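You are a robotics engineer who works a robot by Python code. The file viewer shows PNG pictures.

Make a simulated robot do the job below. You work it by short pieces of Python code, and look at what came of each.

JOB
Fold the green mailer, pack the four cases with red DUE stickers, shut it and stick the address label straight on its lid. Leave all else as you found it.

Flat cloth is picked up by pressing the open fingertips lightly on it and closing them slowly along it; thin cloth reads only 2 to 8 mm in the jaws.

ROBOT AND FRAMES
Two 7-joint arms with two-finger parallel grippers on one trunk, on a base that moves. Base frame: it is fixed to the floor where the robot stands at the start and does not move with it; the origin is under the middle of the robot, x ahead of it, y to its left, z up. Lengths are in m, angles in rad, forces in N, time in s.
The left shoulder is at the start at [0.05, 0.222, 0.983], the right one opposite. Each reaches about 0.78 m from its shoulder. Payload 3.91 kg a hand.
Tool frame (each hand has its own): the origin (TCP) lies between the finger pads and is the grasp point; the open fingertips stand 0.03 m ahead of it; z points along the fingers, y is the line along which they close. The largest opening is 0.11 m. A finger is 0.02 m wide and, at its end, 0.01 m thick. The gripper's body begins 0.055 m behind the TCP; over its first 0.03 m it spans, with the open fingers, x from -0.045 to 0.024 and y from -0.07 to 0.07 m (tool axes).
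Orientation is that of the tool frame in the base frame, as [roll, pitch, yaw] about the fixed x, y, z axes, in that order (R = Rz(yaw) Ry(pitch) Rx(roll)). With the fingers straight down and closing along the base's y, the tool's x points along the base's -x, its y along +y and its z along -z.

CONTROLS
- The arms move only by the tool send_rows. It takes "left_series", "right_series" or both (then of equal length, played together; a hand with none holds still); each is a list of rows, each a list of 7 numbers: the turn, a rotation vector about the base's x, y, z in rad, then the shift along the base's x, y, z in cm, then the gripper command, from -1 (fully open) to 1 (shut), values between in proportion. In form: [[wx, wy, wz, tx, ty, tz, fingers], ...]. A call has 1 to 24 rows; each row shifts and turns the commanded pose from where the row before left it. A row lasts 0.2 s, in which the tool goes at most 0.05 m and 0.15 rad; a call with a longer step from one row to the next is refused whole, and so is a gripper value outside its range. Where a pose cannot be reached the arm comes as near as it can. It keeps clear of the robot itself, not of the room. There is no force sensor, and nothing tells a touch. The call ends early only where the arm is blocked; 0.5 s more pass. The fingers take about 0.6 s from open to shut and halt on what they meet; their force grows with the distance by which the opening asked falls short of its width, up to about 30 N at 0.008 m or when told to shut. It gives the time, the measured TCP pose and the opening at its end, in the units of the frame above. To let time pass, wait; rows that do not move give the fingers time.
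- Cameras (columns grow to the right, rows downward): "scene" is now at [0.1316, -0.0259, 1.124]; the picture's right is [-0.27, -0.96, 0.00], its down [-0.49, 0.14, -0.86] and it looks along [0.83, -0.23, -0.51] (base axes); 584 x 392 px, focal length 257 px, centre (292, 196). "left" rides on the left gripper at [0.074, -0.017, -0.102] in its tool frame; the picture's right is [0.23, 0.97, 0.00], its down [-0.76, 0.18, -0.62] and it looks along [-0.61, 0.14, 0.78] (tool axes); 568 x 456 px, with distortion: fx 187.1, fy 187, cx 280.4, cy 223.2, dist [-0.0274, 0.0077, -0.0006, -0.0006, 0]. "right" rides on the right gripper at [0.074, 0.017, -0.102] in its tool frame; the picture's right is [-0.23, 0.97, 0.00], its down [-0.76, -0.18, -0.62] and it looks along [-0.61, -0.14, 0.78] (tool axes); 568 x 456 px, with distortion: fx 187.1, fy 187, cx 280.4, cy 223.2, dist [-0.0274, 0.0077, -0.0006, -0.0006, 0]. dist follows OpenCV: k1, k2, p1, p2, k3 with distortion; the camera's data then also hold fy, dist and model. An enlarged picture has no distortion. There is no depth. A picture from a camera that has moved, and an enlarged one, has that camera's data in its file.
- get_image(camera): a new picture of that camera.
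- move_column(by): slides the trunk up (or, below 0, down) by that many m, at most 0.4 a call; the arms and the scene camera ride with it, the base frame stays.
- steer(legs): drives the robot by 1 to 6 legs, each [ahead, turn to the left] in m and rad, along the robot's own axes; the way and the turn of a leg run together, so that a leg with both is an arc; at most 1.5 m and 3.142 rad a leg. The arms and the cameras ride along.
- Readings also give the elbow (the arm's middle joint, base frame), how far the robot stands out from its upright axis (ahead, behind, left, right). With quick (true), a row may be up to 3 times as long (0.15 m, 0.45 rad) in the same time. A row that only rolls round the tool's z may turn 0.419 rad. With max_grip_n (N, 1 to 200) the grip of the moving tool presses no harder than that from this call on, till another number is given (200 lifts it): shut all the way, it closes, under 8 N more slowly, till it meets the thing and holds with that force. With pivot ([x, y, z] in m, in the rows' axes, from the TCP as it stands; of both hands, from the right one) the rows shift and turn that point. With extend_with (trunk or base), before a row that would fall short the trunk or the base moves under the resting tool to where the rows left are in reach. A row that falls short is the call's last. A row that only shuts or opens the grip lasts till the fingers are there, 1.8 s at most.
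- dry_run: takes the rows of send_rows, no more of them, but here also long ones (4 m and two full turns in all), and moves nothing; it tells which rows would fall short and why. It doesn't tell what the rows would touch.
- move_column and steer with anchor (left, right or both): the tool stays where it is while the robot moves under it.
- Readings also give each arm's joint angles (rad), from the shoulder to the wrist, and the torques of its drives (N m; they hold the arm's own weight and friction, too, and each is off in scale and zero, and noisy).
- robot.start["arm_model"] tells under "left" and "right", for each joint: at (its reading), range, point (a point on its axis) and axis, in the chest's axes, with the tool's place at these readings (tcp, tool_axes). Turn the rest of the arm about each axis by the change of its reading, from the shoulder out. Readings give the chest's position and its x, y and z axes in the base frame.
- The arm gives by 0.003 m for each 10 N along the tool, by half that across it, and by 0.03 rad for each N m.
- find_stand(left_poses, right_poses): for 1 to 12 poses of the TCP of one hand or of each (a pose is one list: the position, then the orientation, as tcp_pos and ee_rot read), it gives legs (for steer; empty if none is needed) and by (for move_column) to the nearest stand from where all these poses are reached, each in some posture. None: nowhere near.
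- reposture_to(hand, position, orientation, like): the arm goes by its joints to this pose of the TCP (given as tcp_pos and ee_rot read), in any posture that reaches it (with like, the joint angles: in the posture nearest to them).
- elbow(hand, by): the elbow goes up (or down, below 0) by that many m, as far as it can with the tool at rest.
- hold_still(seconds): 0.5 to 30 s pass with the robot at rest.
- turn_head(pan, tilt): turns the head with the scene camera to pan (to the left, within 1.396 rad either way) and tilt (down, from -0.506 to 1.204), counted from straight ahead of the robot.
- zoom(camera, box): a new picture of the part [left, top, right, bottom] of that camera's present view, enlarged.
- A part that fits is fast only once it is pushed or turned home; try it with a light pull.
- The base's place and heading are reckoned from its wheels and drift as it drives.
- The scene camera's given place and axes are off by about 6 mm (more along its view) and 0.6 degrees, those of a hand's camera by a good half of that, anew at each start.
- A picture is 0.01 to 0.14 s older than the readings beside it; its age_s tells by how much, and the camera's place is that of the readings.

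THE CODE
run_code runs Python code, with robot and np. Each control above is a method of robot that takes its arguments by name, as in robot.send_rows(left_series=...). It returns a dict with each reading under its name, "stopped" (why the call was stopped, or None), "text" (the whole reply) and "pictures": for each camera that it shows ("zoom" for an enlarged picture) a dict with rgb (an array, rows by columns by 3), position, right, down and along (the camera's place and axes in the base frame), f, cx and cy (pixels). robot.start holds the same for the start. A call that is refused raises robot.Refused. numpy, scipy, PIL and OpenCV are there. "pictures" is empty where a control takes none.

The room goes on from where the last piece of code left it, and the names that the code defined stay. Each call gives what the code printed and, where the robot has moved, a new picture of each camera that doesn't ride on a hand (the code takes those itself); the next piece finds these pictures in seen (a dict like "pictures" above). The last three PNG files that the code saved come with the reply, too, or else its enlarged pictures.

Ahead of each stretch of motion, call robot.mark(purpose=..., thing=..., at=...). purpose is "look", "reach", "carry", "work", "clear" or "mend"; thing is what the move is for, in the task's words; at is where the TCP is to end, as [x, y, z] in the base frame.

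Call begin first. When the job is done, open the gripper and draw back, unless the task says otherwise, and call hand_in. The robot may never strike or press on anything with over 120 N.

Request:
begin()

```text
The code runs in /workdir/runs/start0.
t: 0.0
left_tcp_pos: [0.3948, 0.0825, 1.1359]
left_ee_rot: [3.141, 0.0, -3.139]
left_grip_width: 0.1101
left_joint angles: [2.381, 0.311, -1.618, 1.199, -0.883, 2.011, -2.11]
left_joint torques: [10.41, 0.7, 4.0, -2.59, -0.01, -0.02, -0.06]
left_elbow: [0.2482, 0.2921, 1.1931]
right_tcp_pos: [0.3729, -0.2782, 1.1677]
right_ee_rot: [3.141, 0.0, -3.141]
right_grip_width: 0.1099
right_joint angles: [-0.293, 2.545, 0.801, 1.253, -0.695, 2.007, -2.698]
right_joint torques: [7.18, 4.6, 2.1, -5.17, -0.02, -0.17, -0.11]
right_elbow: [0.1365, -0.3796, 1.222]
trunk travel left (down, up): [-0.225, 0.257]
robot x, y, heading: [0.0028, 0.0034, -0.0]
stands out: [0.442, 0.293, 0.358, 0.45]
chest position: [-0.0001, -0.0006, 0.9833]
chest axes: [[1.0, 0.0, 0.0], [0.0, 1.0, 0.0], [0.0, 0.0, 1.0]]
head pan, tilt: [-0.276, 0.536]
at 0 s; pictures: scene
```

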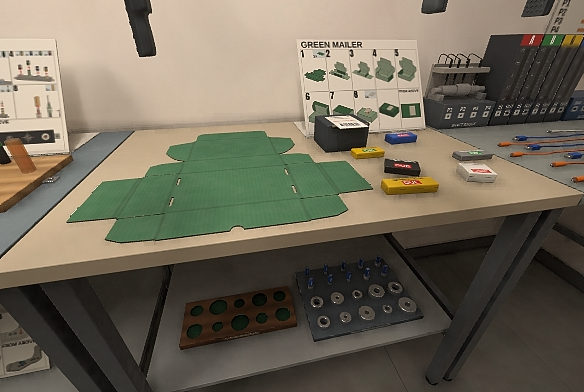

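```python
from PIL import Image
import numpy as np, json
print(robot.start.keys())
print(robot.start['arm_model'])
def save(p,name):
    Image.fromarray(p['rgb']).save(name)
r=robot.zoom(camera='scene',box=[290,30,430,135]); save(r['pictures']['zoom'],'card.png'); print(r['pictures']['zoom']['rgb'].shape)
r=robot.zoom(camera='scene',box=[330,105,520,215]); save(r['pictures']['zoom'],'cases.png')
r=robot.zoom(camera='scene',box=[55,100,385,260]); save(r['pictures']['zoom'],'blank.png')
print({k:v for k,v in r['pictures']['zoom'].items() if k!='rgb'})
print(r['text'])
```

```text
dict_keys(['stopped', 'text', 't', 'left_tcp_pos', 'left_ee_rot', 'left_grip_width', 'left_joint angles', 'left_joint torques', 'left_elbow', 'right_tcp_pos', 'right_ee_rot', 'right_grip_width', 'right_joint angles', 'right_joint torques', 'right_elbow', 'trunk travel left (down, up)', 'robot x, y, heading', 'stands out', 'chest position', 'chest axes', 'head pan, tilt', 'pictures', 'arm_model'])
{'left': {'at': [2.38045, 0.30997, -1.61775, 1.19922, -0.88331, 2.00992, -2.11063], 'range': [[-1.15192, 2.96706], [-0.40143, 2.56563], [-2.56563, 2.56563], [0.03491, 2.51327], [-2.86234, 2.86234], [-2.00713, 2.00713], [-3.00197, 3.00197]], 'point': [[0.05, 0.1578, 0.0], [0.05, 0.2222, 0.0], [0.1086, 0.2495, 0.0616], [0.2504, 0.294, 0.209], [0.3038, 0.2351, 0.2597], [0.3951, 0.0832, 0.3431], [0.3951, 0.0832, 0.2881]], 'axis': [[0.0, -1.0, 0.0], [-0.724, 0.0, 0.6898], [-0.6569, -0.3051, -0.6895], [0.7133, 0.0448, -0.6994], [-0.4661, 0.7756, -0.4257], [0.8572, 0.515, -0.0001], [-0.0002, 0.0006, 1.0]], 'slides': [False, False, False, False, False, False, False], 'tcp': [0.3951, 0.0831, 0.1531], 'tool_axes': [[-1.0, -0.0013, -0.0002], [-0.0013, 1.0, -0.0006], [0.0002, -0.0006, -1.0]]}, 'right': {'at': [-0.29356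, 2.54521, 0.80146, 1.25297, -0.69534, 2.0073, -2.69758], 'range': [[-1.15192, 2.96706], [-0.40143, 2.56563], [-2.56563, 2.56563], [0.03491, 2.51327], [-2.86234, 2.86234], [-2.00713, 2.00713], [-3.00197, 3.00197]], 'point': [[0.05, -0.1578, 0.0], [0.05, -0.2222, 0.0], [0.0714, -0.2724, 0.0707], [0.1369, -0.3775, 0.2394], [0.212, -0.356, 0.2923], [0.3722, -0.2798, 0.3751], [0.3722, -0.2797, 0.3201]], 'axis': [[0.0, -1.0, 0.0], [-0.9572, 0.0, 0.2894], [0.2394, -0.5616, 0.792], [-0.5745, 0.5756, 0.5818], [0.8183, 0.3891, 0.4231], [-0.4302, 0.9027, 0.0018], [-0.0004, 0.0017, -1.0]], 'slides': [False, False, False, False, False, False, False], 'tcp': [0.3722, -0.2795, 0.1851], 'tool_axes': [[-1.0, -0.0006, 0.0004], [-0.0006, 1.0, 0.0017], [-0.0004, 0.0017, -1.0]]}}
(392, 584, 3)
{'position': array([ 0.1316, -0.0259,  1.124 ]), 'right': array([-0.2716, -0.9624,  0.    ]), 'down': array([-0.4916,  0.1387, -0.8597]), 'along': array([ 0.8274, -0.2335, -0.5108]), 'f': 455.2, 'cx': 419.4, 'cy': 224.3, 'age_s': 0.03}
1.77 times; it has an f, cx and cy of its own
at 0 s; pictures: card.png, cases.png, blank.png
```

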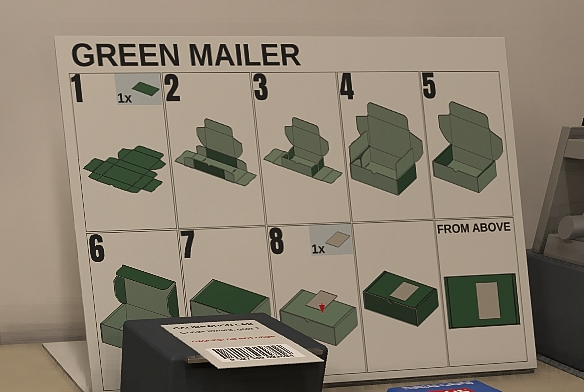

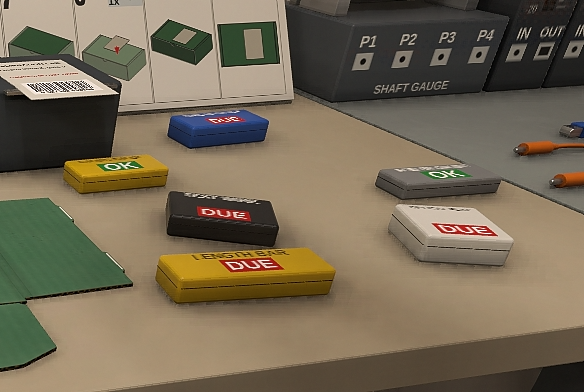

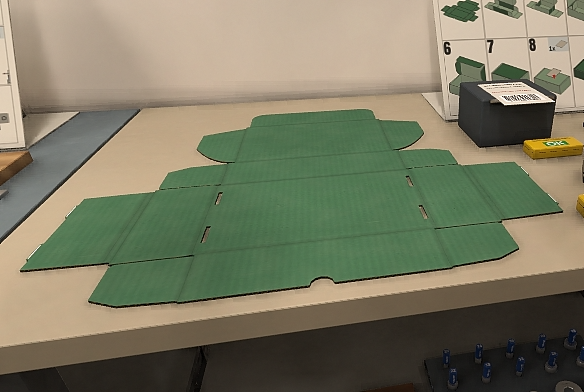

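```python
def zs(box,name,cam='scene',up=2):
    r=robot.zoom(camera=cam,box=box); p=r['pictures']['zoom']
    im=Image.fromarray(p['rgb']); im=im.resize((im.width*up,im.height*up),Image.LANCZOS); im.save(name); return p
zs([300,42,375,92],'c1.png'); zs([355,42,430,92],'c2.png'); zs([300,82,420,130],'c3.png')
```

```text
at 0 s; pictures: c1.png, c2.png, c3.png
```

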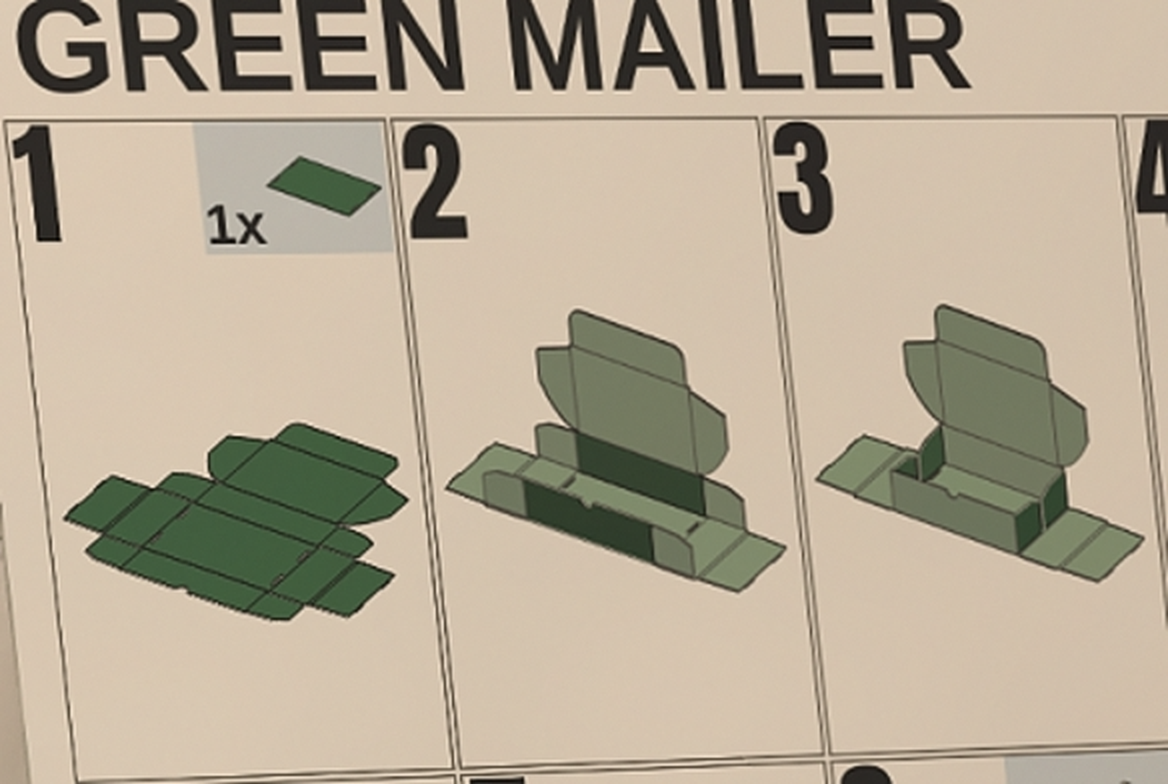

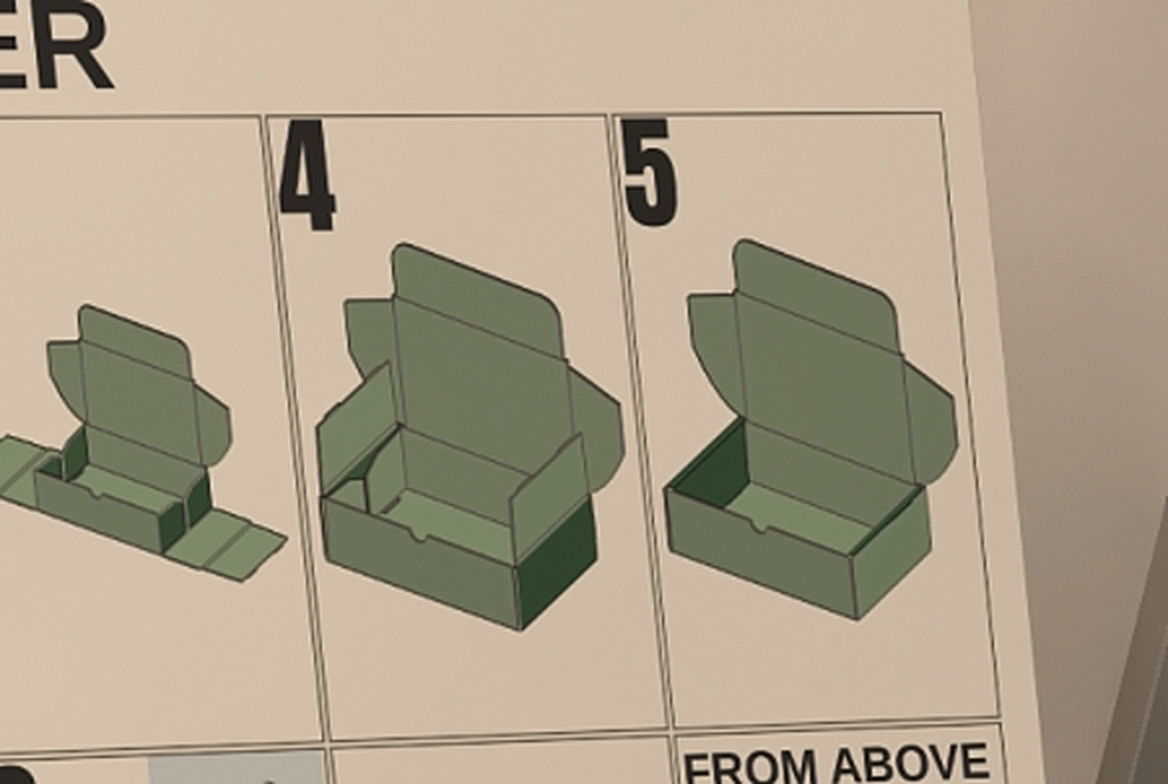

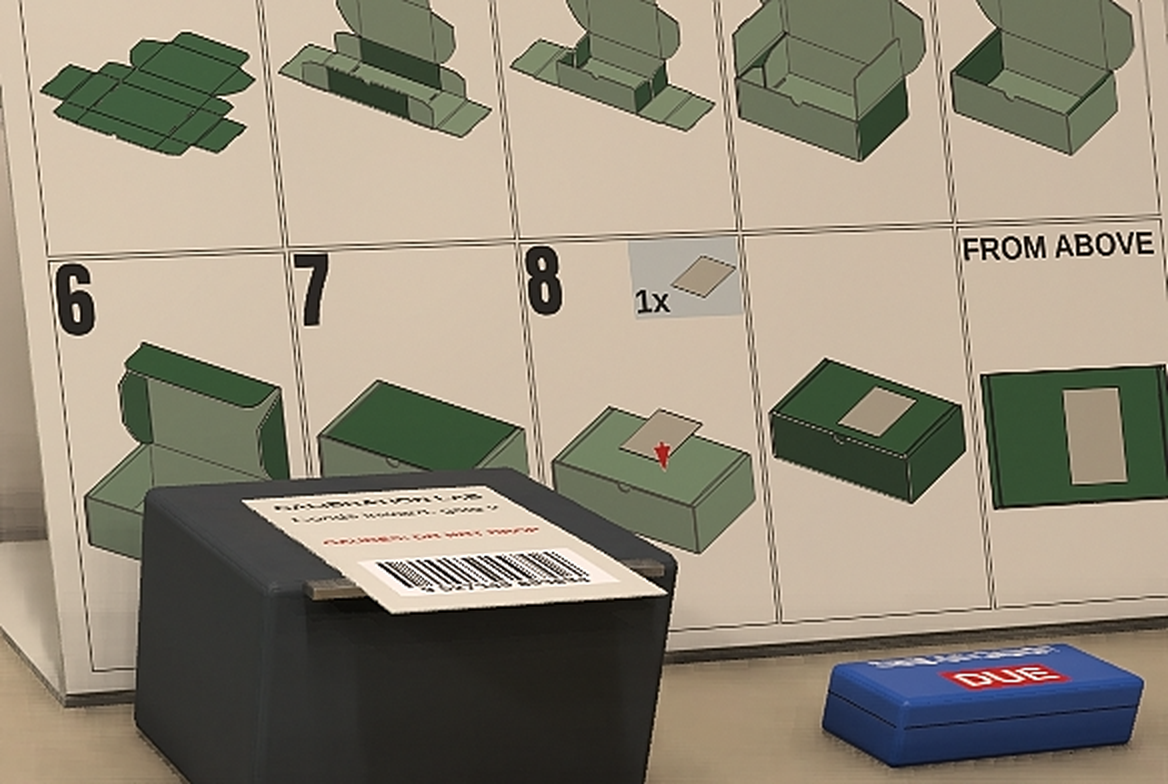

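```python
S0=robot.get_image(camera='scene')['pictures']['scene']
L0=robot.get_image(camera='left')['pictures']['left']
R0=robot.get_image(camera='right')['pictures']['right']
for p in (S0,L0,R0): print({k:v for k,v in p.items() if k!='rgb'})
def sv(p,name,up=2):
    im=Image.fromarray(p['rgb']); im=im.resize((int(im.width*up),int(im.height*up)),Image.LANCZOS); im.save(name)
sv(S0,'s.png');sv(L0,'l.png');sv(R0,'r.png')
```

```text
{'position': array([ 0.1316, -0.0259,  1.124 ]), 'right': array([-0.2716, -0.9624,  0.    ]), 'down': array([-0.4916,  0.1387, -0.8597]), 'along': array([ 0.8274, -0.2335, -0.5108]), 'f': 257.2, 'cx': 292.0, 'cy': 196.0, 'age_s': 0.03}
{'position': array([0.3217, 0.0658, 1.2381]), 'right': array([-2.307e-01,  9.730e-01, -3.000e-04]), 'down': array([0.7612, 0.1806, 0.6229]), 'along': array([ 0.6061,  0.1434, -0.7823]), 'f': 187.1, 'cx': 280.4, 'cy': 223.2, 'fy': 187.0, 'dist': array([-0.0274,  0.0077, -0.0006, -0.0006,  0.    ]), 'model': 'radial', 'age_s': 0.033}
{'position': array([ 0.2976, -0.2639,  1.2707]), 'right': array([0.2256, 0.9742, 0.0025]), 'down': array([ 0.762 , -0.178 ,  0.6227]), 'along': array([ 0.6071, -0.1386, -0.7825]), 'f': 187.1, 'cx': 280.4, 'cy': 223.2, 'fy': 187.0, 'dist': array([-0.0274,  0.0077, -0.0006, -0.0006,  0.    ]), 'model': 'radial', 'age_s': 0.022}
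at 0 s; pictures: s.png, l.png, r.png
```

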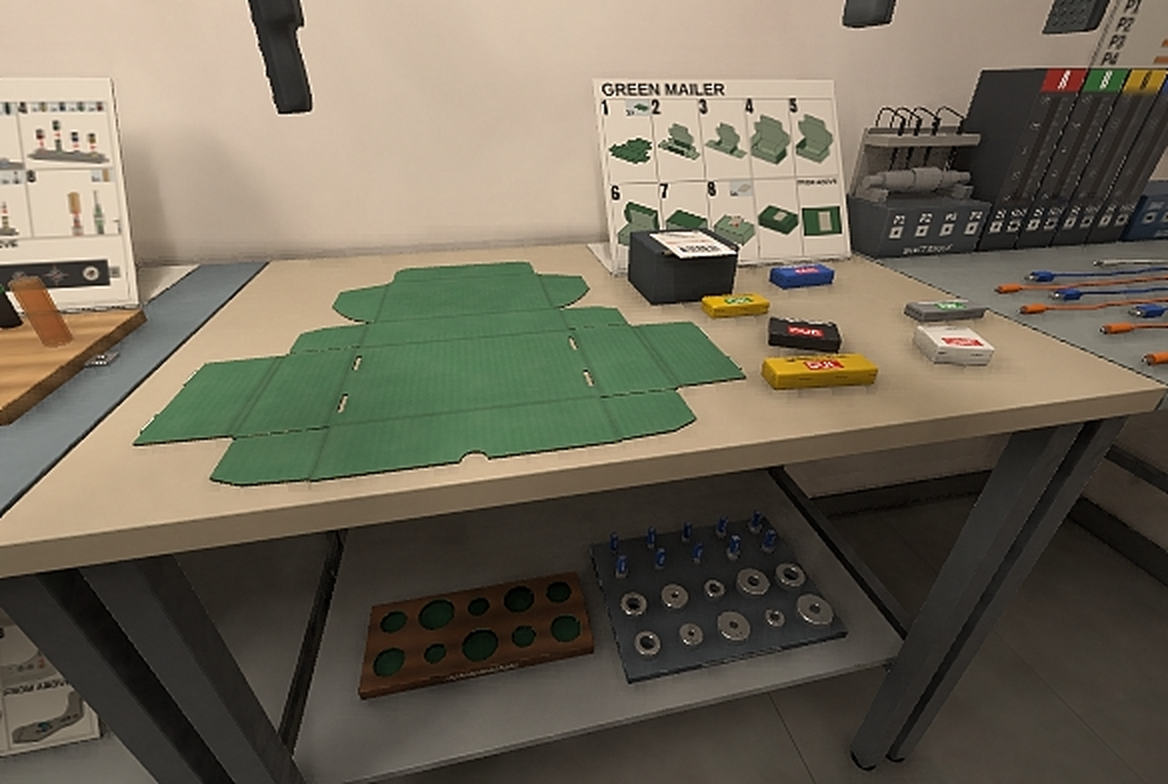

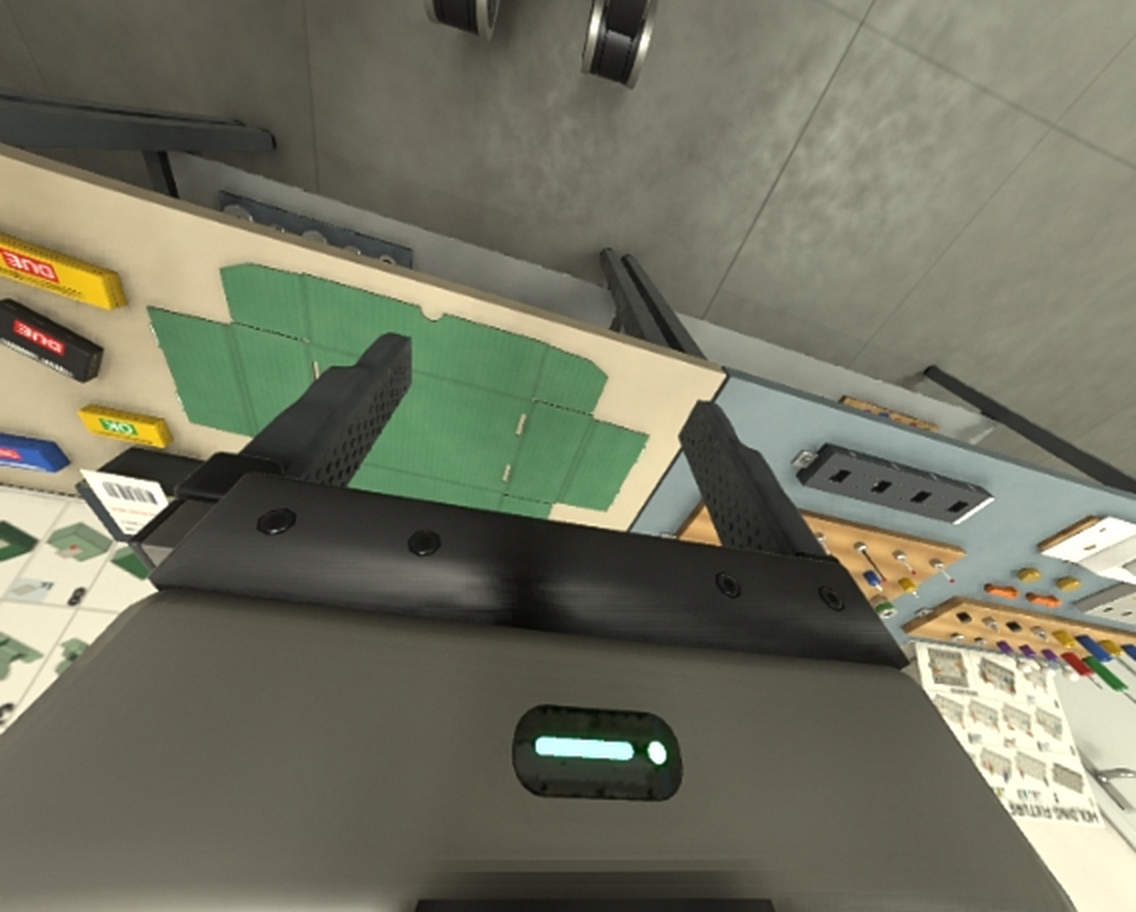

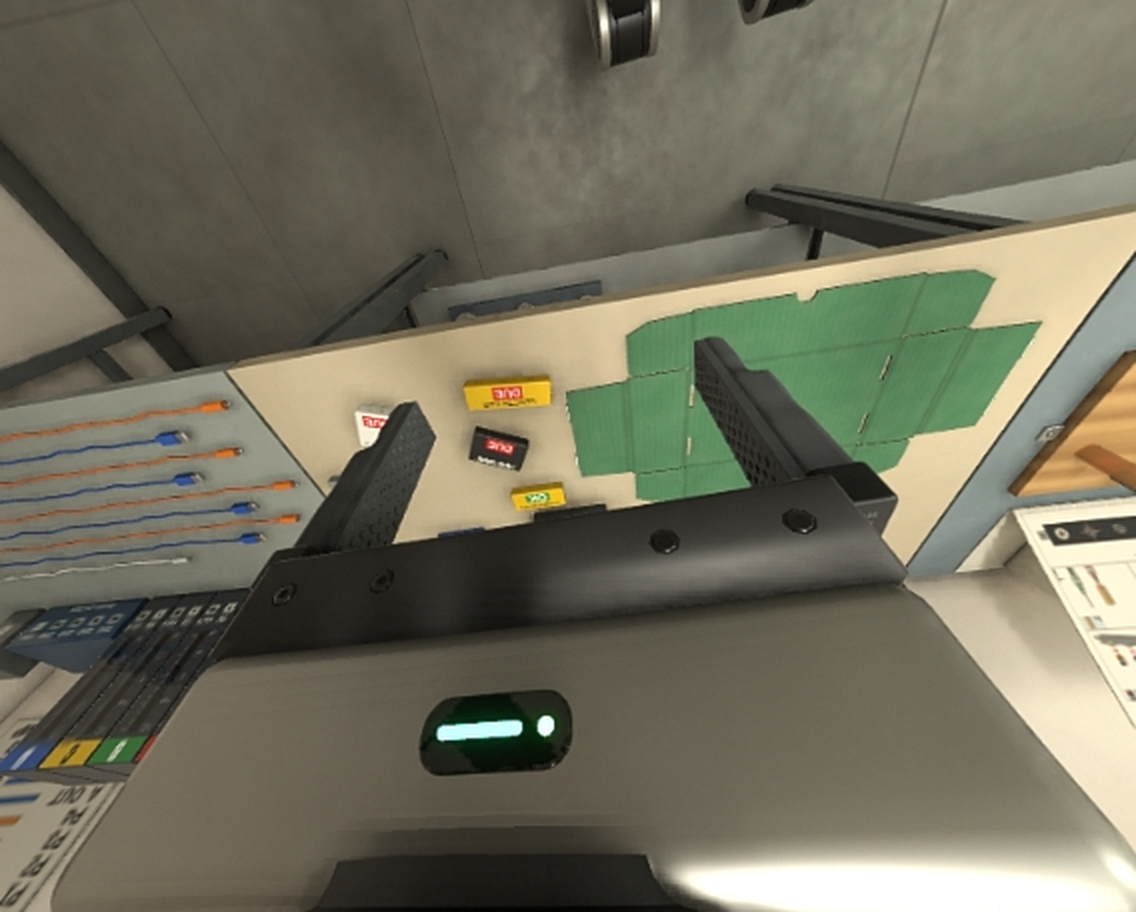

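```python
import cv2
from scipy.spatial.transform import Rotation as Rot
from scipy.optimize import least_squares
def ray(p,u,v):
    fy=p.get('fy',p['f'])
    if 'dist' in p and p['dist'] is not None:
        K=np.array([[p['f'],0,p['cx']],[0,fy,p['cy']],[0,0,1.]])
        x,y=cv2.undistortPoints(np.array([[[u,v]]],float),K,np.array(p['dist'],float))[0,0]
    else: x,y=(u-p['cx'])/p['f'],(v-p['cy'])/fy
    d=x*p['right']+y*p['down']+p['along']; return np.array(p['position']),d/np.linalg.norm(d)
def proj(p,P):
    P=np.asarray(P,float); d=P-p['position']; z=d@p['along']; x=d@p['right']/z; y=d@p['down']/z
    if 'dist' in p and p['dist'] is not None:
        k1,k2,p1,p2,k3=p['dist']; r2=x*x+y*y; k=1+k1*r2+k2*r2*r2+k3*r2**3
        x,y=x*k+2*p1*x*y+p2*(r2+2*x*x), y*k+p1*(r2+2*y*y)+2*p2*x*y
    return np.stack([p['f']*x+p['cx'],p.get('fy',p['f'])*y+p['cy']],-1)
def onz(p,u,v,z):
    o,d=ray(p,u,v); return o+d*(z-o[2])/d[2]
def tri(obs):
    A=np.zeros((3,3));b=np.zeros(3)
    rs=[ray(*o) for o in obs]
    for o,d in rs:
        M=np.eye(3)-np.outer(d,d);A+=M;b+=M@o
    X=np.linalg.solve(A,b)
    return X,[round(float(np.linalg.norm(np.cross(X-o,d))),4) for o,d in rs]
np.set_printoptions(precision=4,suppress=True)
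for n,(a,b,c) in dict(A=((133,443),(649,434),(1041,322)),B=((746,377),(148,307),(566,392)),C=((210,480),(607,376),(995,279)),N=((473,453),(431,320),(807,301))).items():
    o=[(S0,a[0]/2,a[1]/2),(L0,b[0]/2,b[1]/2),(R0,c[0]/2,c[1]/2)]
    print(n,tri(o),tri(o[1:]),tri(o[:2]))
ZL=zs([60,115,340,290],'zl.png','left'); ZR=zs([270,120,530,270],'zr.png','right'); ZS=zs([55,110,385,260],'zs.png')
```

```text
A (array([0.5646, 0.2364, 0.8662]), [0.0053, 0.001, 0.0052]) (array([0.5682, 0.2388, 0.8586]), [0.0019, 0.0019]) (array([0.5598, 0.2345, 0.8734]), [0.0021, 0.0021])
B (array([ 0.5312, -0.3099,  0.8658]), [0.0023, 0.0025, 0.0018]) (array([ 0.5329, -0.3104,  0.8622]), [0.0014, 0.0014]) (array([ 0.534 , -0.312 ,  0.8642]), [0.0021, 0.0021])
C (array([0.5014, 0.1631, 0.8631]), [0.0043, 0.0019, 0.0034]) (array([0.5024, 0.1621, 0.8602]), [0.0015, 0.0015]) (array([0.4992, 0.1626, 0.8677]), [0.0026, 0.0026])
N (array([ 0.4817, -0.031 ,  0.8633]), [0.0016, 0.0013, 0.0026]) (array([ 0.482 , -0.0314,  0.8614]), [0.0018, 0.0018]) (array([ 0.4824, -0.0303,  0.8646]), [0.0005, 0.0005])
at 0 s; pictures: zl.png, zr.png, zs.png
```

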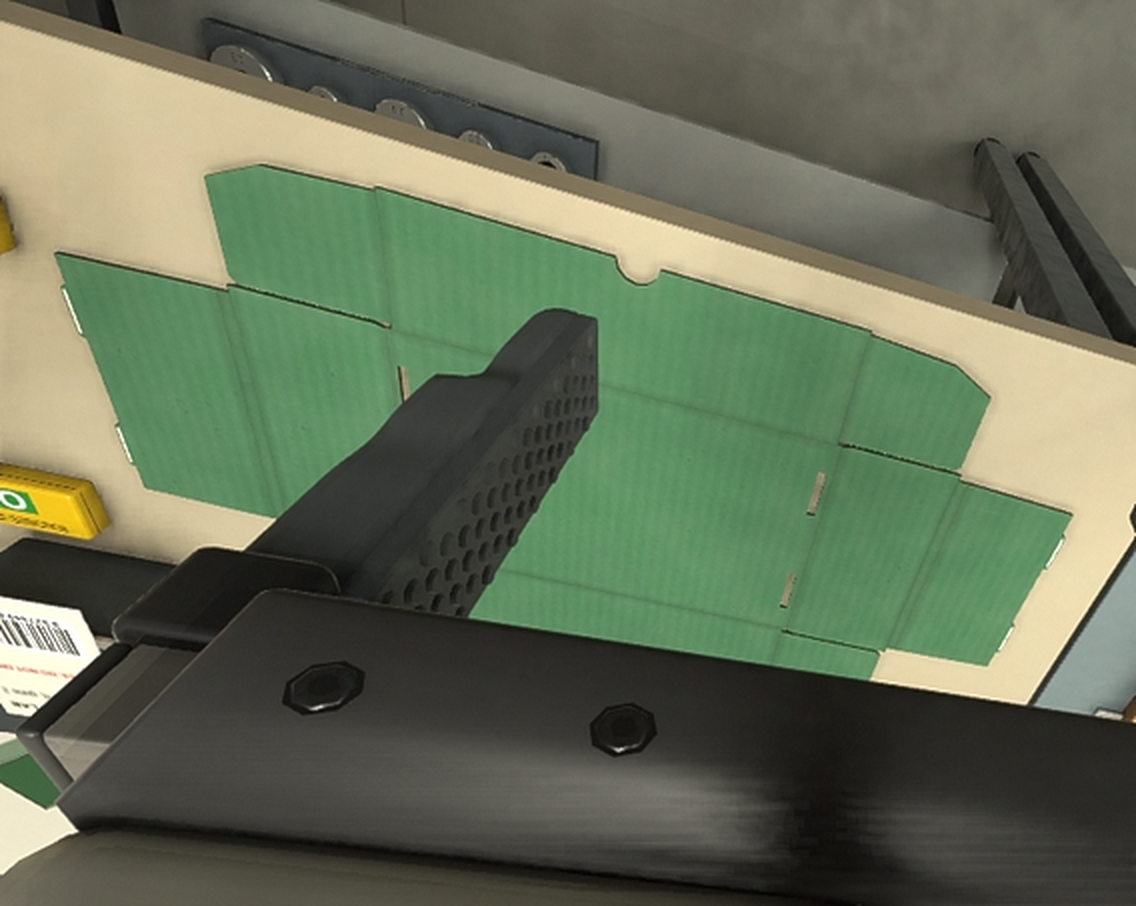

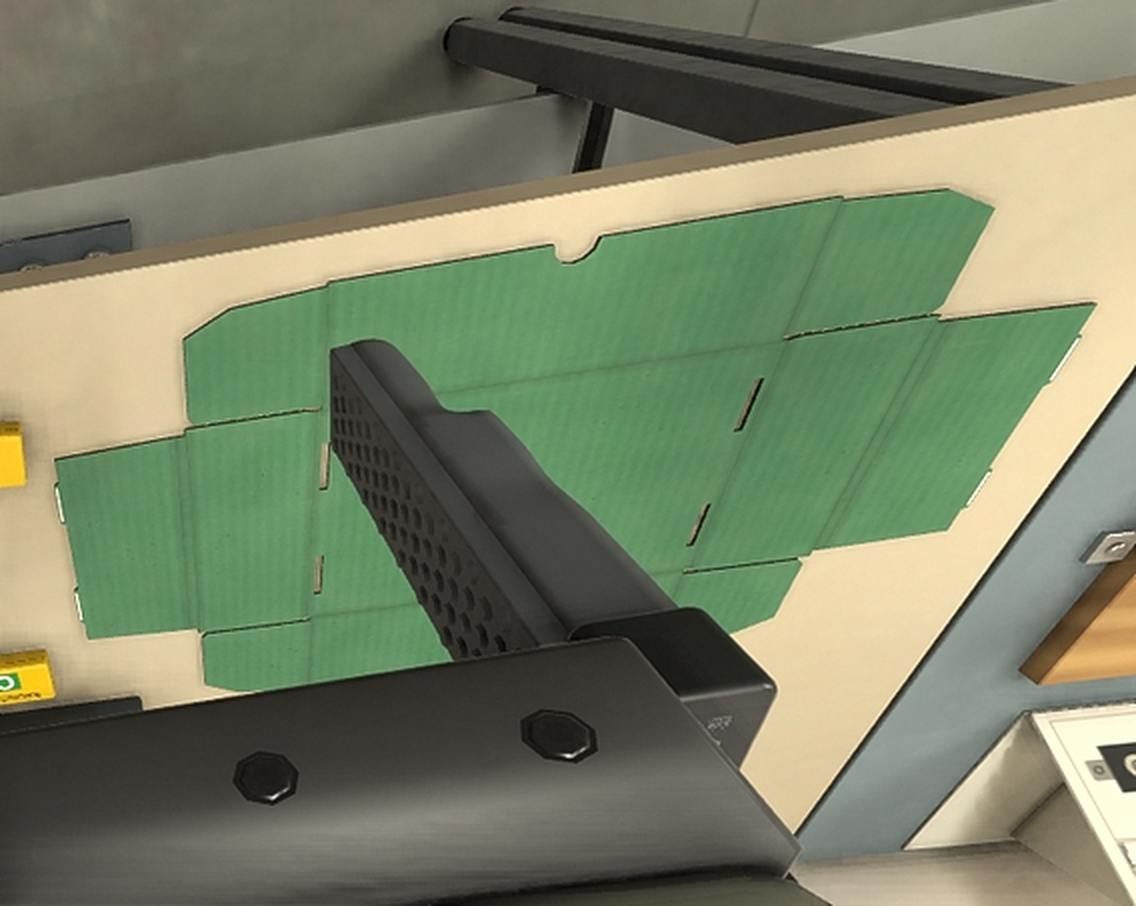

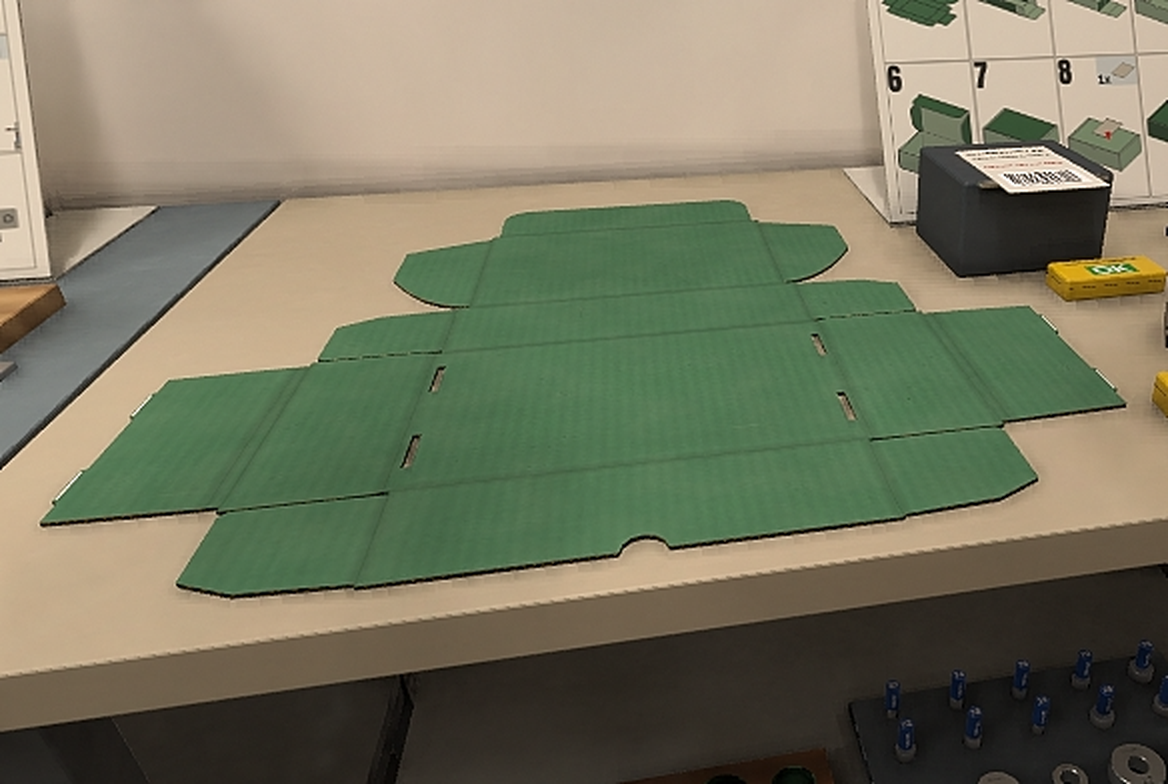

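```python
pts={
'LIf':((1072,514),(1096,303),(41,523)),'LIb':((989,665),(948,530),(168,380)),
'RIf':((55,253),(55,460),(1125,404)),'RIb':((145,488),(88,638),(1031,306)),
'LEt':((990,398),(994,209),(177,583)),'REt':((205,178),(184,339),(1037,478)),
'FWl':((872,331),(843,197),(355,586)),'FWr':((375,187),(328,283),(905,516)),
'sLf':((816,493),(748,404),(410,451)),'sLb':((788,590),(698,525),(437,379)),
'sRf':(None,(324,466),(846,406)),'sRb':(None,(318,574),(819,344)),
'nl':((662,270),(599,237),(619,552)),'nr':((615,255),(554,245),(669,545))}
def corr(p,c):
    # c: 3 shift (camera axes) + 3 rot (camera axes)
    q=dict(p); M=np.stack([p['right'],p['down'],p['along']],1)
    q['position']=p['position']+M@c[:3]; M2=M@Rot.from_rotvec(c[3:]).as_matrix()
    q['right'],q['down'],q['along']=M2.T; return q
cams=[ZL,ZR,ZS]; names=list(pts)
sig=np.array([[.002]*3+[.0036]*3,[.002]*3+[.0036]*3,[.0035,.0035,.005]+[.006]*3])
def res(x):
    C=x[:18].reshape(3,6); z=x[18]; P=x[19:].reshape(-1,2); out=list((C/sig).ravel())
    cs=[corr(c,k) for c,k in zip(cams,C)]
    for n,xy in zip(names,P):
        for c,o in zip(cs,pts[n]):
            if o: out+=list((proj(c,[*xy,z])-np.array(o)/2)/0.6)
    return np.array(out)
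x0=np.r_[np.zeros(18),0.862,np.ravel([onz(ZR,*(np.array(pts[n][1])/2),0.862)[:2] for n in names])]
s=least_squares(res,x0); print(s.x[:18].reshape(3,6),s.x[18],np.sqrt(np.mean(s.fun[18:]**2)))
cov=np.linalg.inv(s.jac.T@s.jac); print('sd z',np.sqrt(cov[18,18]),np.sqrt(np.diag(cov)[19:23]))
for n,xy in zip(names,s.x[19:].reshape(-1,2)): print(n,xy)
CC=dict(zip(['left','right','scene'],s.x[:18].reshape(3,6).copy())); ZB=s.x[18]
def ortho(p,z,x0,x1,y0,y1,res=0.0006,grid=0.05):
    xs=np.arange(x1,x0,-res); ys=np.arange(y1,y0,-res)
    X,Y=np.meshgrid(xs,ys,indexing='ij'); uv=proj(p,np.stack([X,Y,np.full_like(X,z)],-1)).astype(np.float32)-0.5
    im=cv2.remap(p['rgb'],uv[...,0],uv[...,1],cv2.INTER_CUBIC).copy()
    if grid:
        for g in np.arange(np.ceil(x0/grid)*grid,x1,grid):
            r=int(round((x1-g)/res)); cv2.line(im,(0,r),(12,r),(255,0,0),1); cv2.putText(im,'%.2f'%g,(14,r+4),0,0.4,(255,0,0),1)
        for g in np.arange(np.ceil(y0/grid)*grid,y1,grid):
            c=int(round((y1-g)/res)); cv2.line(im,(c,0),(c,12),(255,0,0),1); cv2.putText(im,'%.2f'%g,(c-15,24),0,0.4,(255,0,0),1)
    return im
Image.fromarray(ortho(corr(ZS,CC['scene']),ZB,0.43,1.0,-0.38,0.32)).save('o1.png')
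Image.fromarray(ortho(corr(ZR,CC['right']),ZB,0.43,1.0,-0.38,0.32)).save('o2.png')
```

```text
[[-0.0006 -0.0004  0.0005  0.0019  0.0034 -0.0001]
 [ 0.0006  0.001  -0.0022 -0.0017 -0.0008  0.003 ]
 [ 0.0002  0.0038  0.0079 -0.001  -0.0019 -0.0021]] 0.8612796934379764 0.5037185315501417
sd z 0.0034049176224889718 [0.0032 0.0034 0.0044 0.0035]
LIf [0.5682 0.2396]
LIb [0.7155 0.2316]
RIf [ 0.5342 -0.3107]
RIb [ 0.6808 -0.3206]
LEt [0.5028 0.1642]
REt [ 0.4783 -0.2271]
FWl [0.48   0.0906]
FWr [ 0.4649 -0.1516]
sLf [0.5898 0.0803]
sLb [0.6743 0.0749]
sRf [ 0.5755 -0.1548]
sRb [ 0.6593 -0.1602]
nl [ 0.4732 -0.0195]
nr [ 0.4715 -0.0417]
at 0 s; pictures: o1.png, o2.png
```

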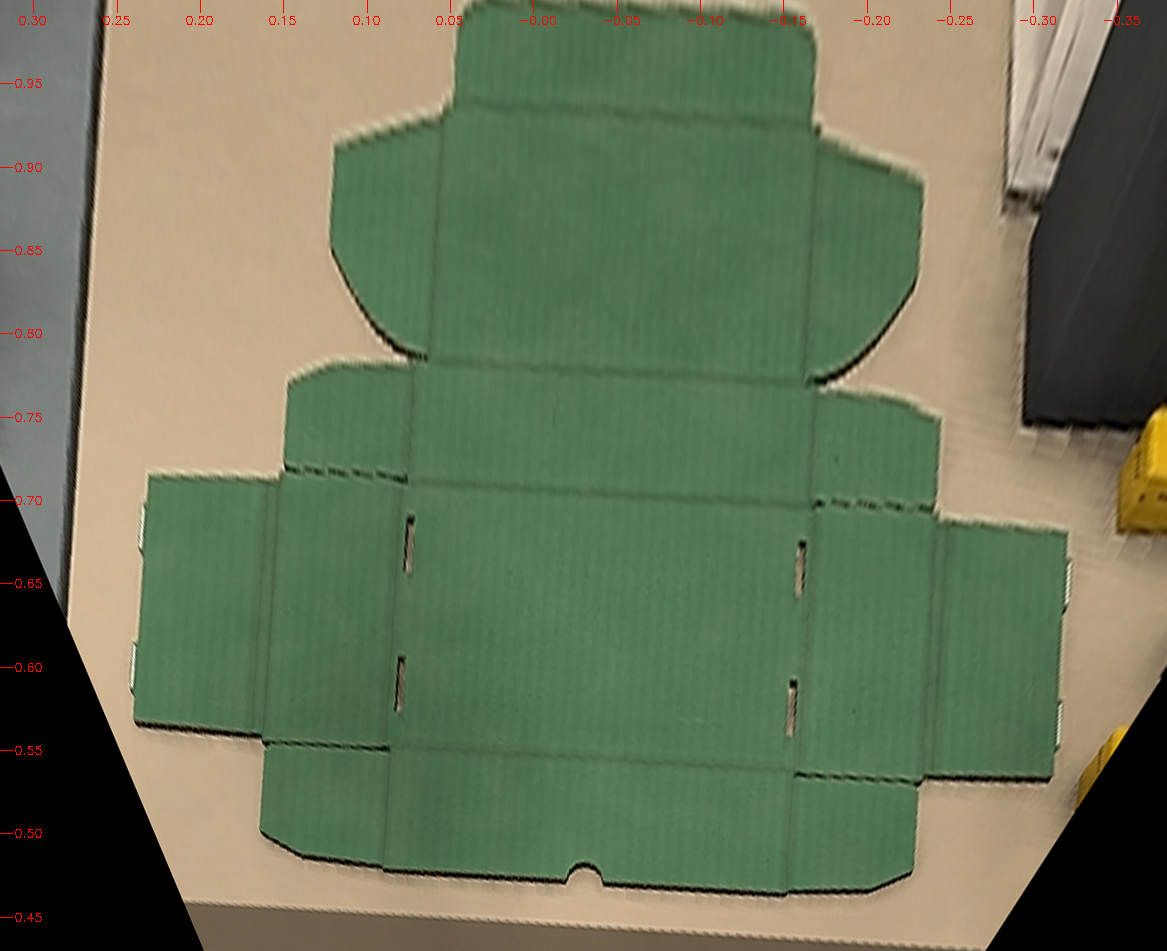

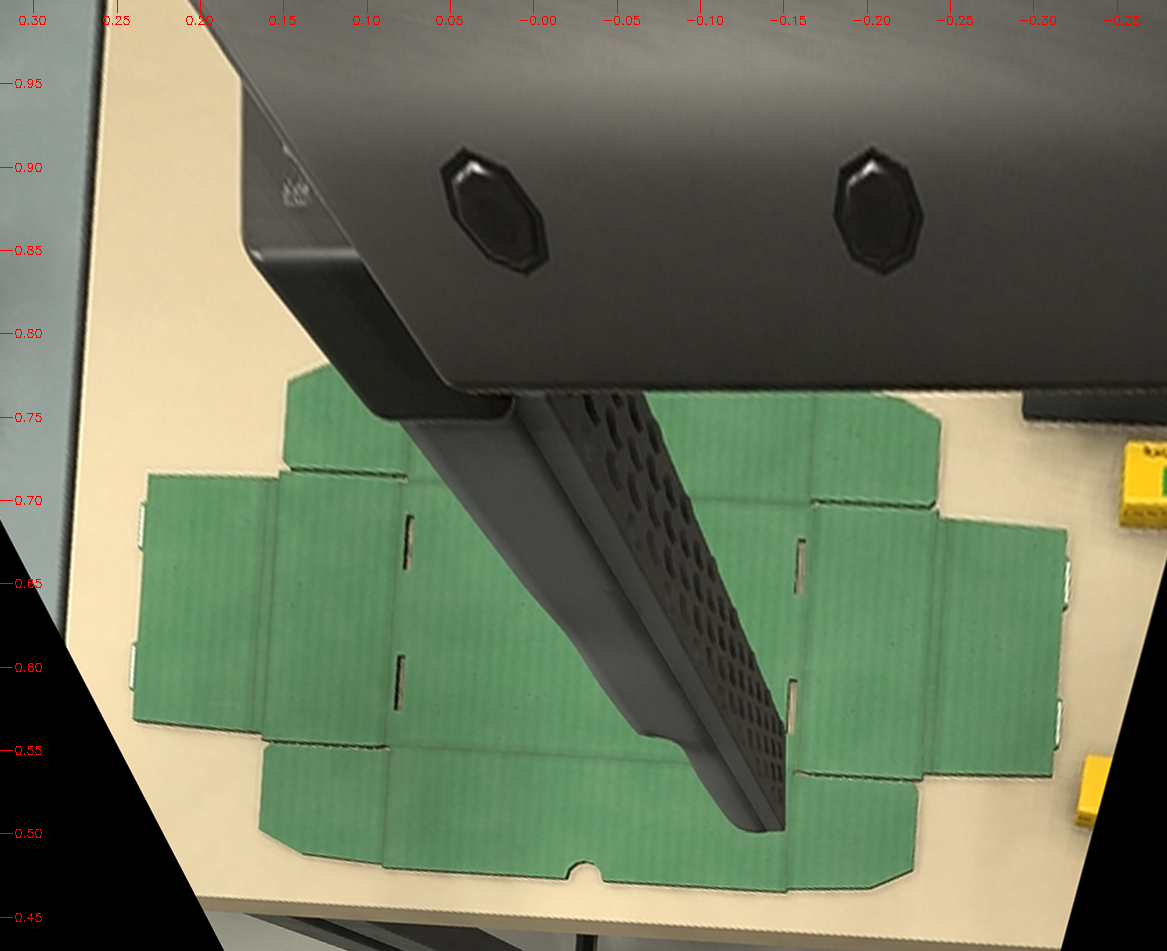

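```python
def frame(o,th):
    return dict(o=np.array(o,float),R=Rot.from_euler('z',th).as_matrix(),th=th)
F0=frame([0.6247,-0.0399,ZB],np.radians(-3.54))
def W(F,p): return F['o']+np.asarray(p,float)@F['R'].T
def B(F,P): return (np.asarray(P,float)-F['o'])@F['R']
def orthoF(p,F,u0,u1,v0,v1,h=0,res=0.0004,grid=0.01):
    us=np.arange(u1,u0,-res); vs=np.arange(v1,v0,-res)
    U,V=np.meshgrid(us,vs,indexing='ij'); uv=proj(p,W(F,np.stack([U,V,np.full_like(U,h)],-1))).astype(np.float32)-0.5
    im=cv2.remap(p['rgb'],uv[...,0],uv[...,1],cv2.INTER_CUBIC).copy()
    for k in range(int(np.ceil(u0/grid)),int(np.floor(u1/grid))+1):
        g=k*grid; r=int(round((u1-g)/res)); cv2.line(im,(0,r),(10,r),(255,0,0),1)
        if k%2==0: cv2.putText(im,'%d'%round(g*1000),(12,r+4),0,0.4,(255,0,0),1)
    for k in range(int(np.ceil(v0/grid)),int(np.floor(v1/grid))+1):
        g=k*grid; c=int(round((v1-g)/res)); cv2.line(im,(c,0),(c,10),(255,0,0),1)
        if k%2==0: cv2.putText(im,'%d'%round(g*1000),(c-12,22),0,0.4,(255,0,0),1)
    return im
def zoomat(cam,pic,P,m=6):
    uv=proj(pic,np.array(P)); lo=uv.min(0)-m; hi=uv.max(0)+m
    H,Wd=pic['rgb'].shape[:2]
    box=[int(max(0,lo[0])),int(max(0,lo[1])),int(min(Wd,hi[0]+1)),int(min(H,hi[1]+1))]
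    return corr(robot.zoom(camera=cam,box=box)['pictures']['zoom'],CC[cam])
def oz(cam,pic,F,u0,u1,v0,v1,name,h=0,res=0.0003):
    p=zoomat(cam,corr(pic,CC[cam]),[W(F,[u,v,h]) for u in(u0,u1) for v in(v0,v1)])
    im=orthoF(p,F,u0,u1,v0,v1,h,res); Image.fromarray(im).save(name); return p
oz('left',L0,F0,-0.19,0.12,0.0,0.3,'a.png')
oz('right',R0,F0,-0.19,0.16,-0.3,-0.05,'b.png')
oz('scene',S0,F0,0.06,0.42,-0.22,0.22,'c.png',res=0.0004)
```

```text
at 0 s; pictures: a.png, b.png, c.png
```

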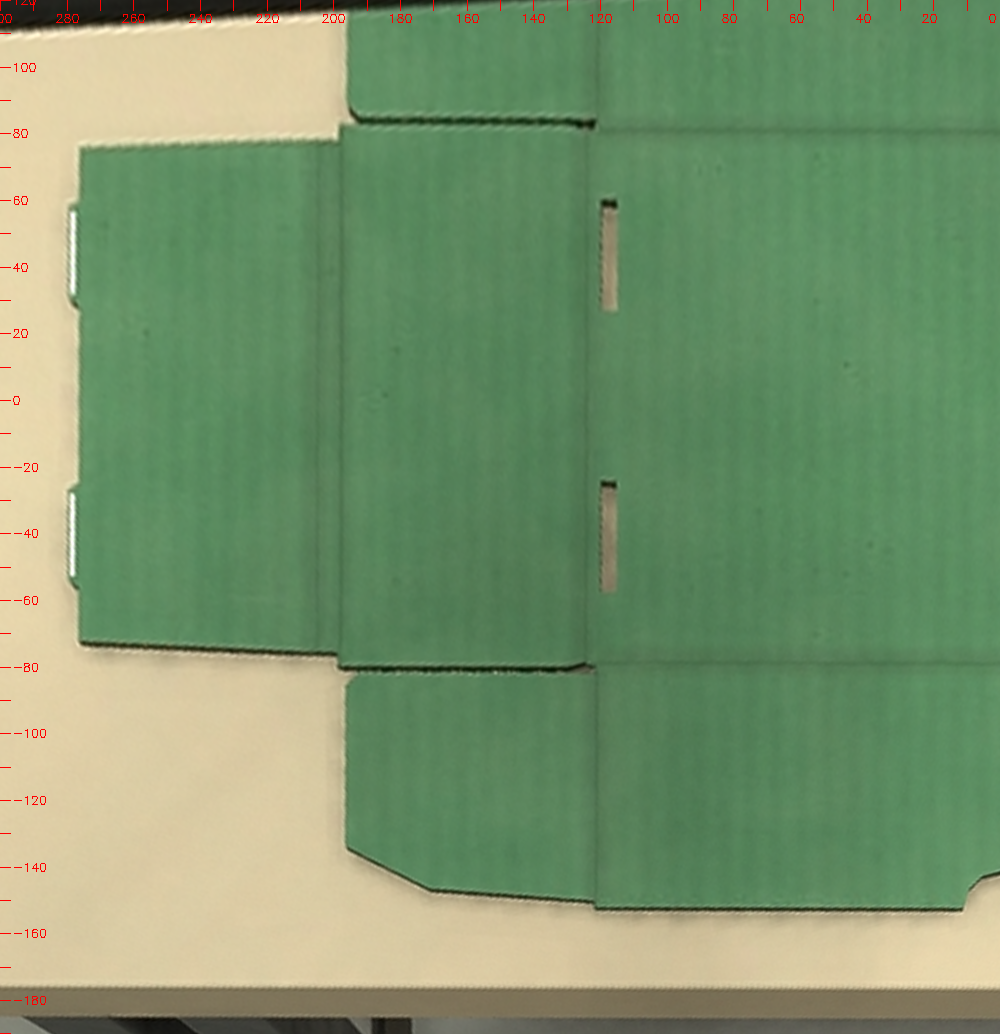

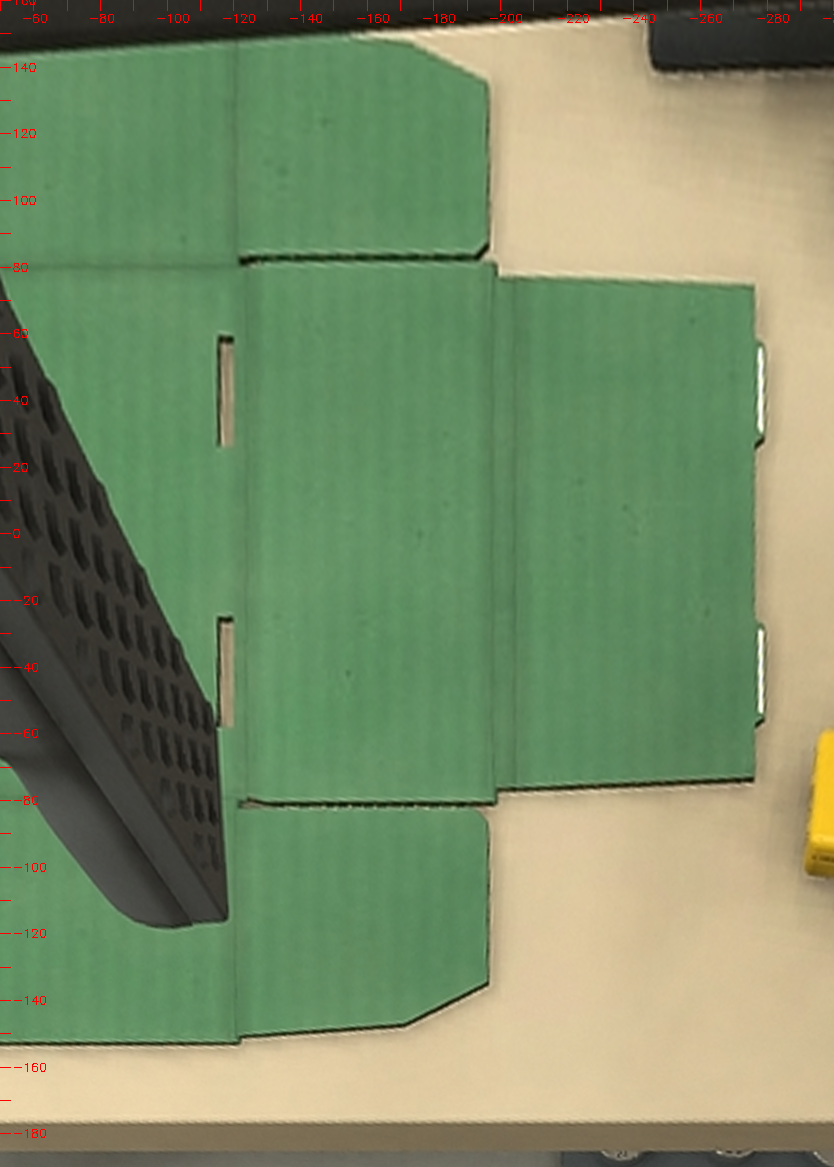

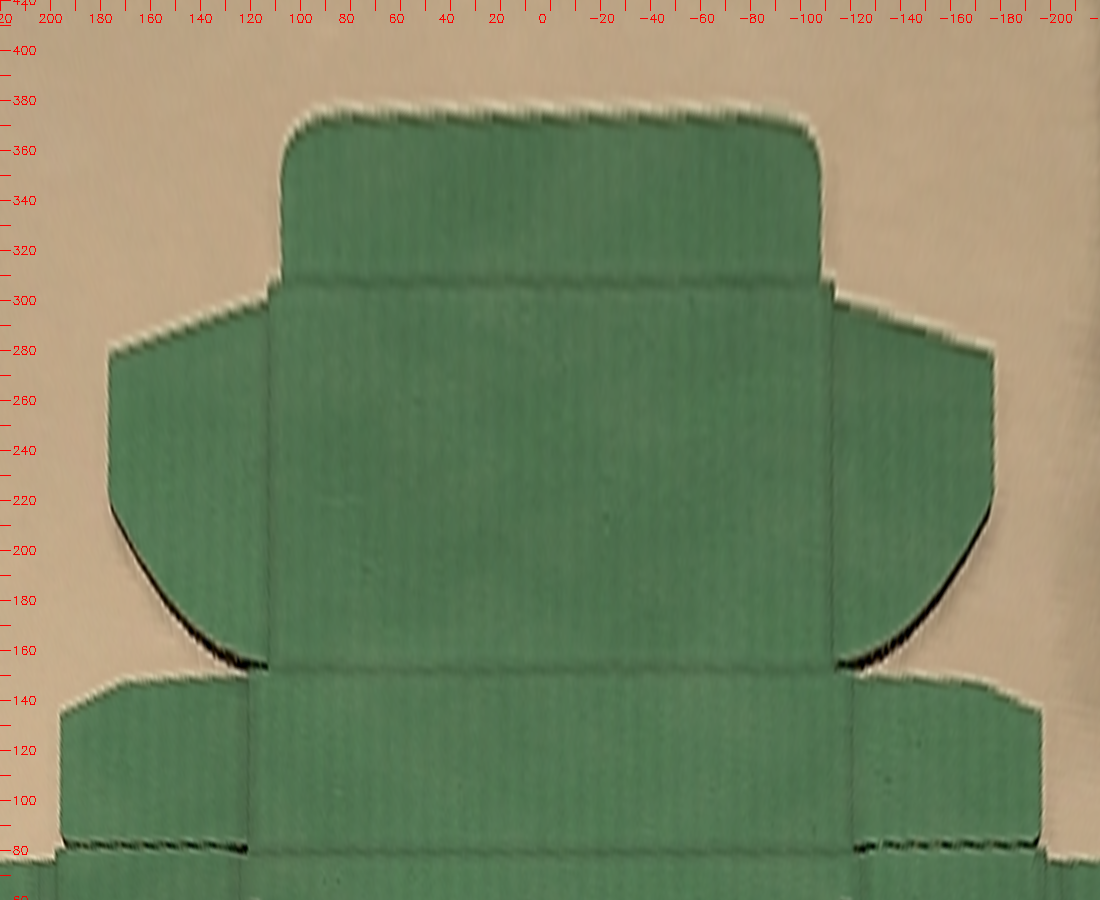

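```python
st=robot.start
def Rof(e): return Rot.from_euler('xyz',e).as_matrix()
TL=np.array(st['left_tcp_pos']); RL=Rof(st['left_ee_rot'])
def toolplane(p,T,R,x,y0,y1,z0,z1,res=0.00015):
    ys=np.arange(y0,y1,res); zs_=np.arange(z1,z0,-res)
    Z,Y=np.meshgrid(zs_,ys,indexing='ij'); P=T+np.stack([np.full_like(Y,x),Y,Z],-1)@R.T
    uv=proj(p,P).astype(np.float32)-0.5
    im=cv2.remap(p['rgb'],uv[...,0],uv[...,1],cv2.INTER_CUBIC)
    im=np.clip(255*(im/255.)**0.6,0,255).astype(np.uint8).copy()
    for k in range(int(np.ceil(z0*100)),int(z1*100)+1):
        r=int((z1-k/100)/res); cv2.line(im,(0,r),(im.shape[1],r),(255,0,0),1); cv2.putText(im,str(k*10),(2,r-2),0,0.4,(255,0,0),1)
    for k in range(int(np.ceil(y0*100)),int(y1*100)+1):
        c=int((k/100-y0)/res); cv2.line(im,(c,0),(c,im.shape[0]),(255,0,0),1); cv2.putText(im,str(k*10),(c+2,12),0,0.4,(255,0,0),1)
    return im
a=toolplane(L0,TL,RL,0.010,-0.10,-0.03,-0.07,0.045); b=toolplane(L0,TL,RL,0.010,0.03,0.10,-0.07,0.045)
Image.fromarray(np.hstack([a,b])).save('f.png')
zs([130,150,230,250],'f2.png','left')
zs([780,0,1168/1,0+1] if False else [400,0,584,40],'f3.png','scene')
# wheels, shelf
print('wheel L',onz(L0,612/2,80/2,0.05),onz(L0,465/2,32/2,0.05))
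print('shelf corners',tri([(S0,900/2,663/2),(R0,412/2,292/2)]),tri([(S0,360/2,695/2),(L0,410/2,250/2)]))
print('legs',onz(S0,862/2,765/2,0),onz(R0,440/2,255/2,0),onz(L0,606/2,252/2,0),onz(R0,750/2,200/2,0))
print('table corners',onz(L0,725/2,372/2,0.859),onz(R0,226/2,372/2,0.859),onz(S0,268/2,262/2,0.859),onz(S0,860/2,248/2,0.859))
```

```text
wheel L [0.1645 0.15   0.05  ] [ 0.166  -0.1856  0.05  ]
shelf corners (array([ 0.4946, -0.7082,  0.2503]), [0.0014, 0.0014]) (array([0.35  , 0.004 , 0.8977]), [0.0714, 0.0714])
legs [ 0.4528 -0.6731  0.    ] [ 0.4595 -0.6823  0.    ] [0.5225 0.2528 0.    ] [0.5241 0.2466 0.    ]
table corners [0.4688 0.2903 0.859 ] [ 0.4098 -0.7109  0.859 ] [1.1414 0.2654 0.859 ] [ 0.9353 -0.7996  0.859 ]
at 0 s; pictures: f.png, f2.png, f3.png
```

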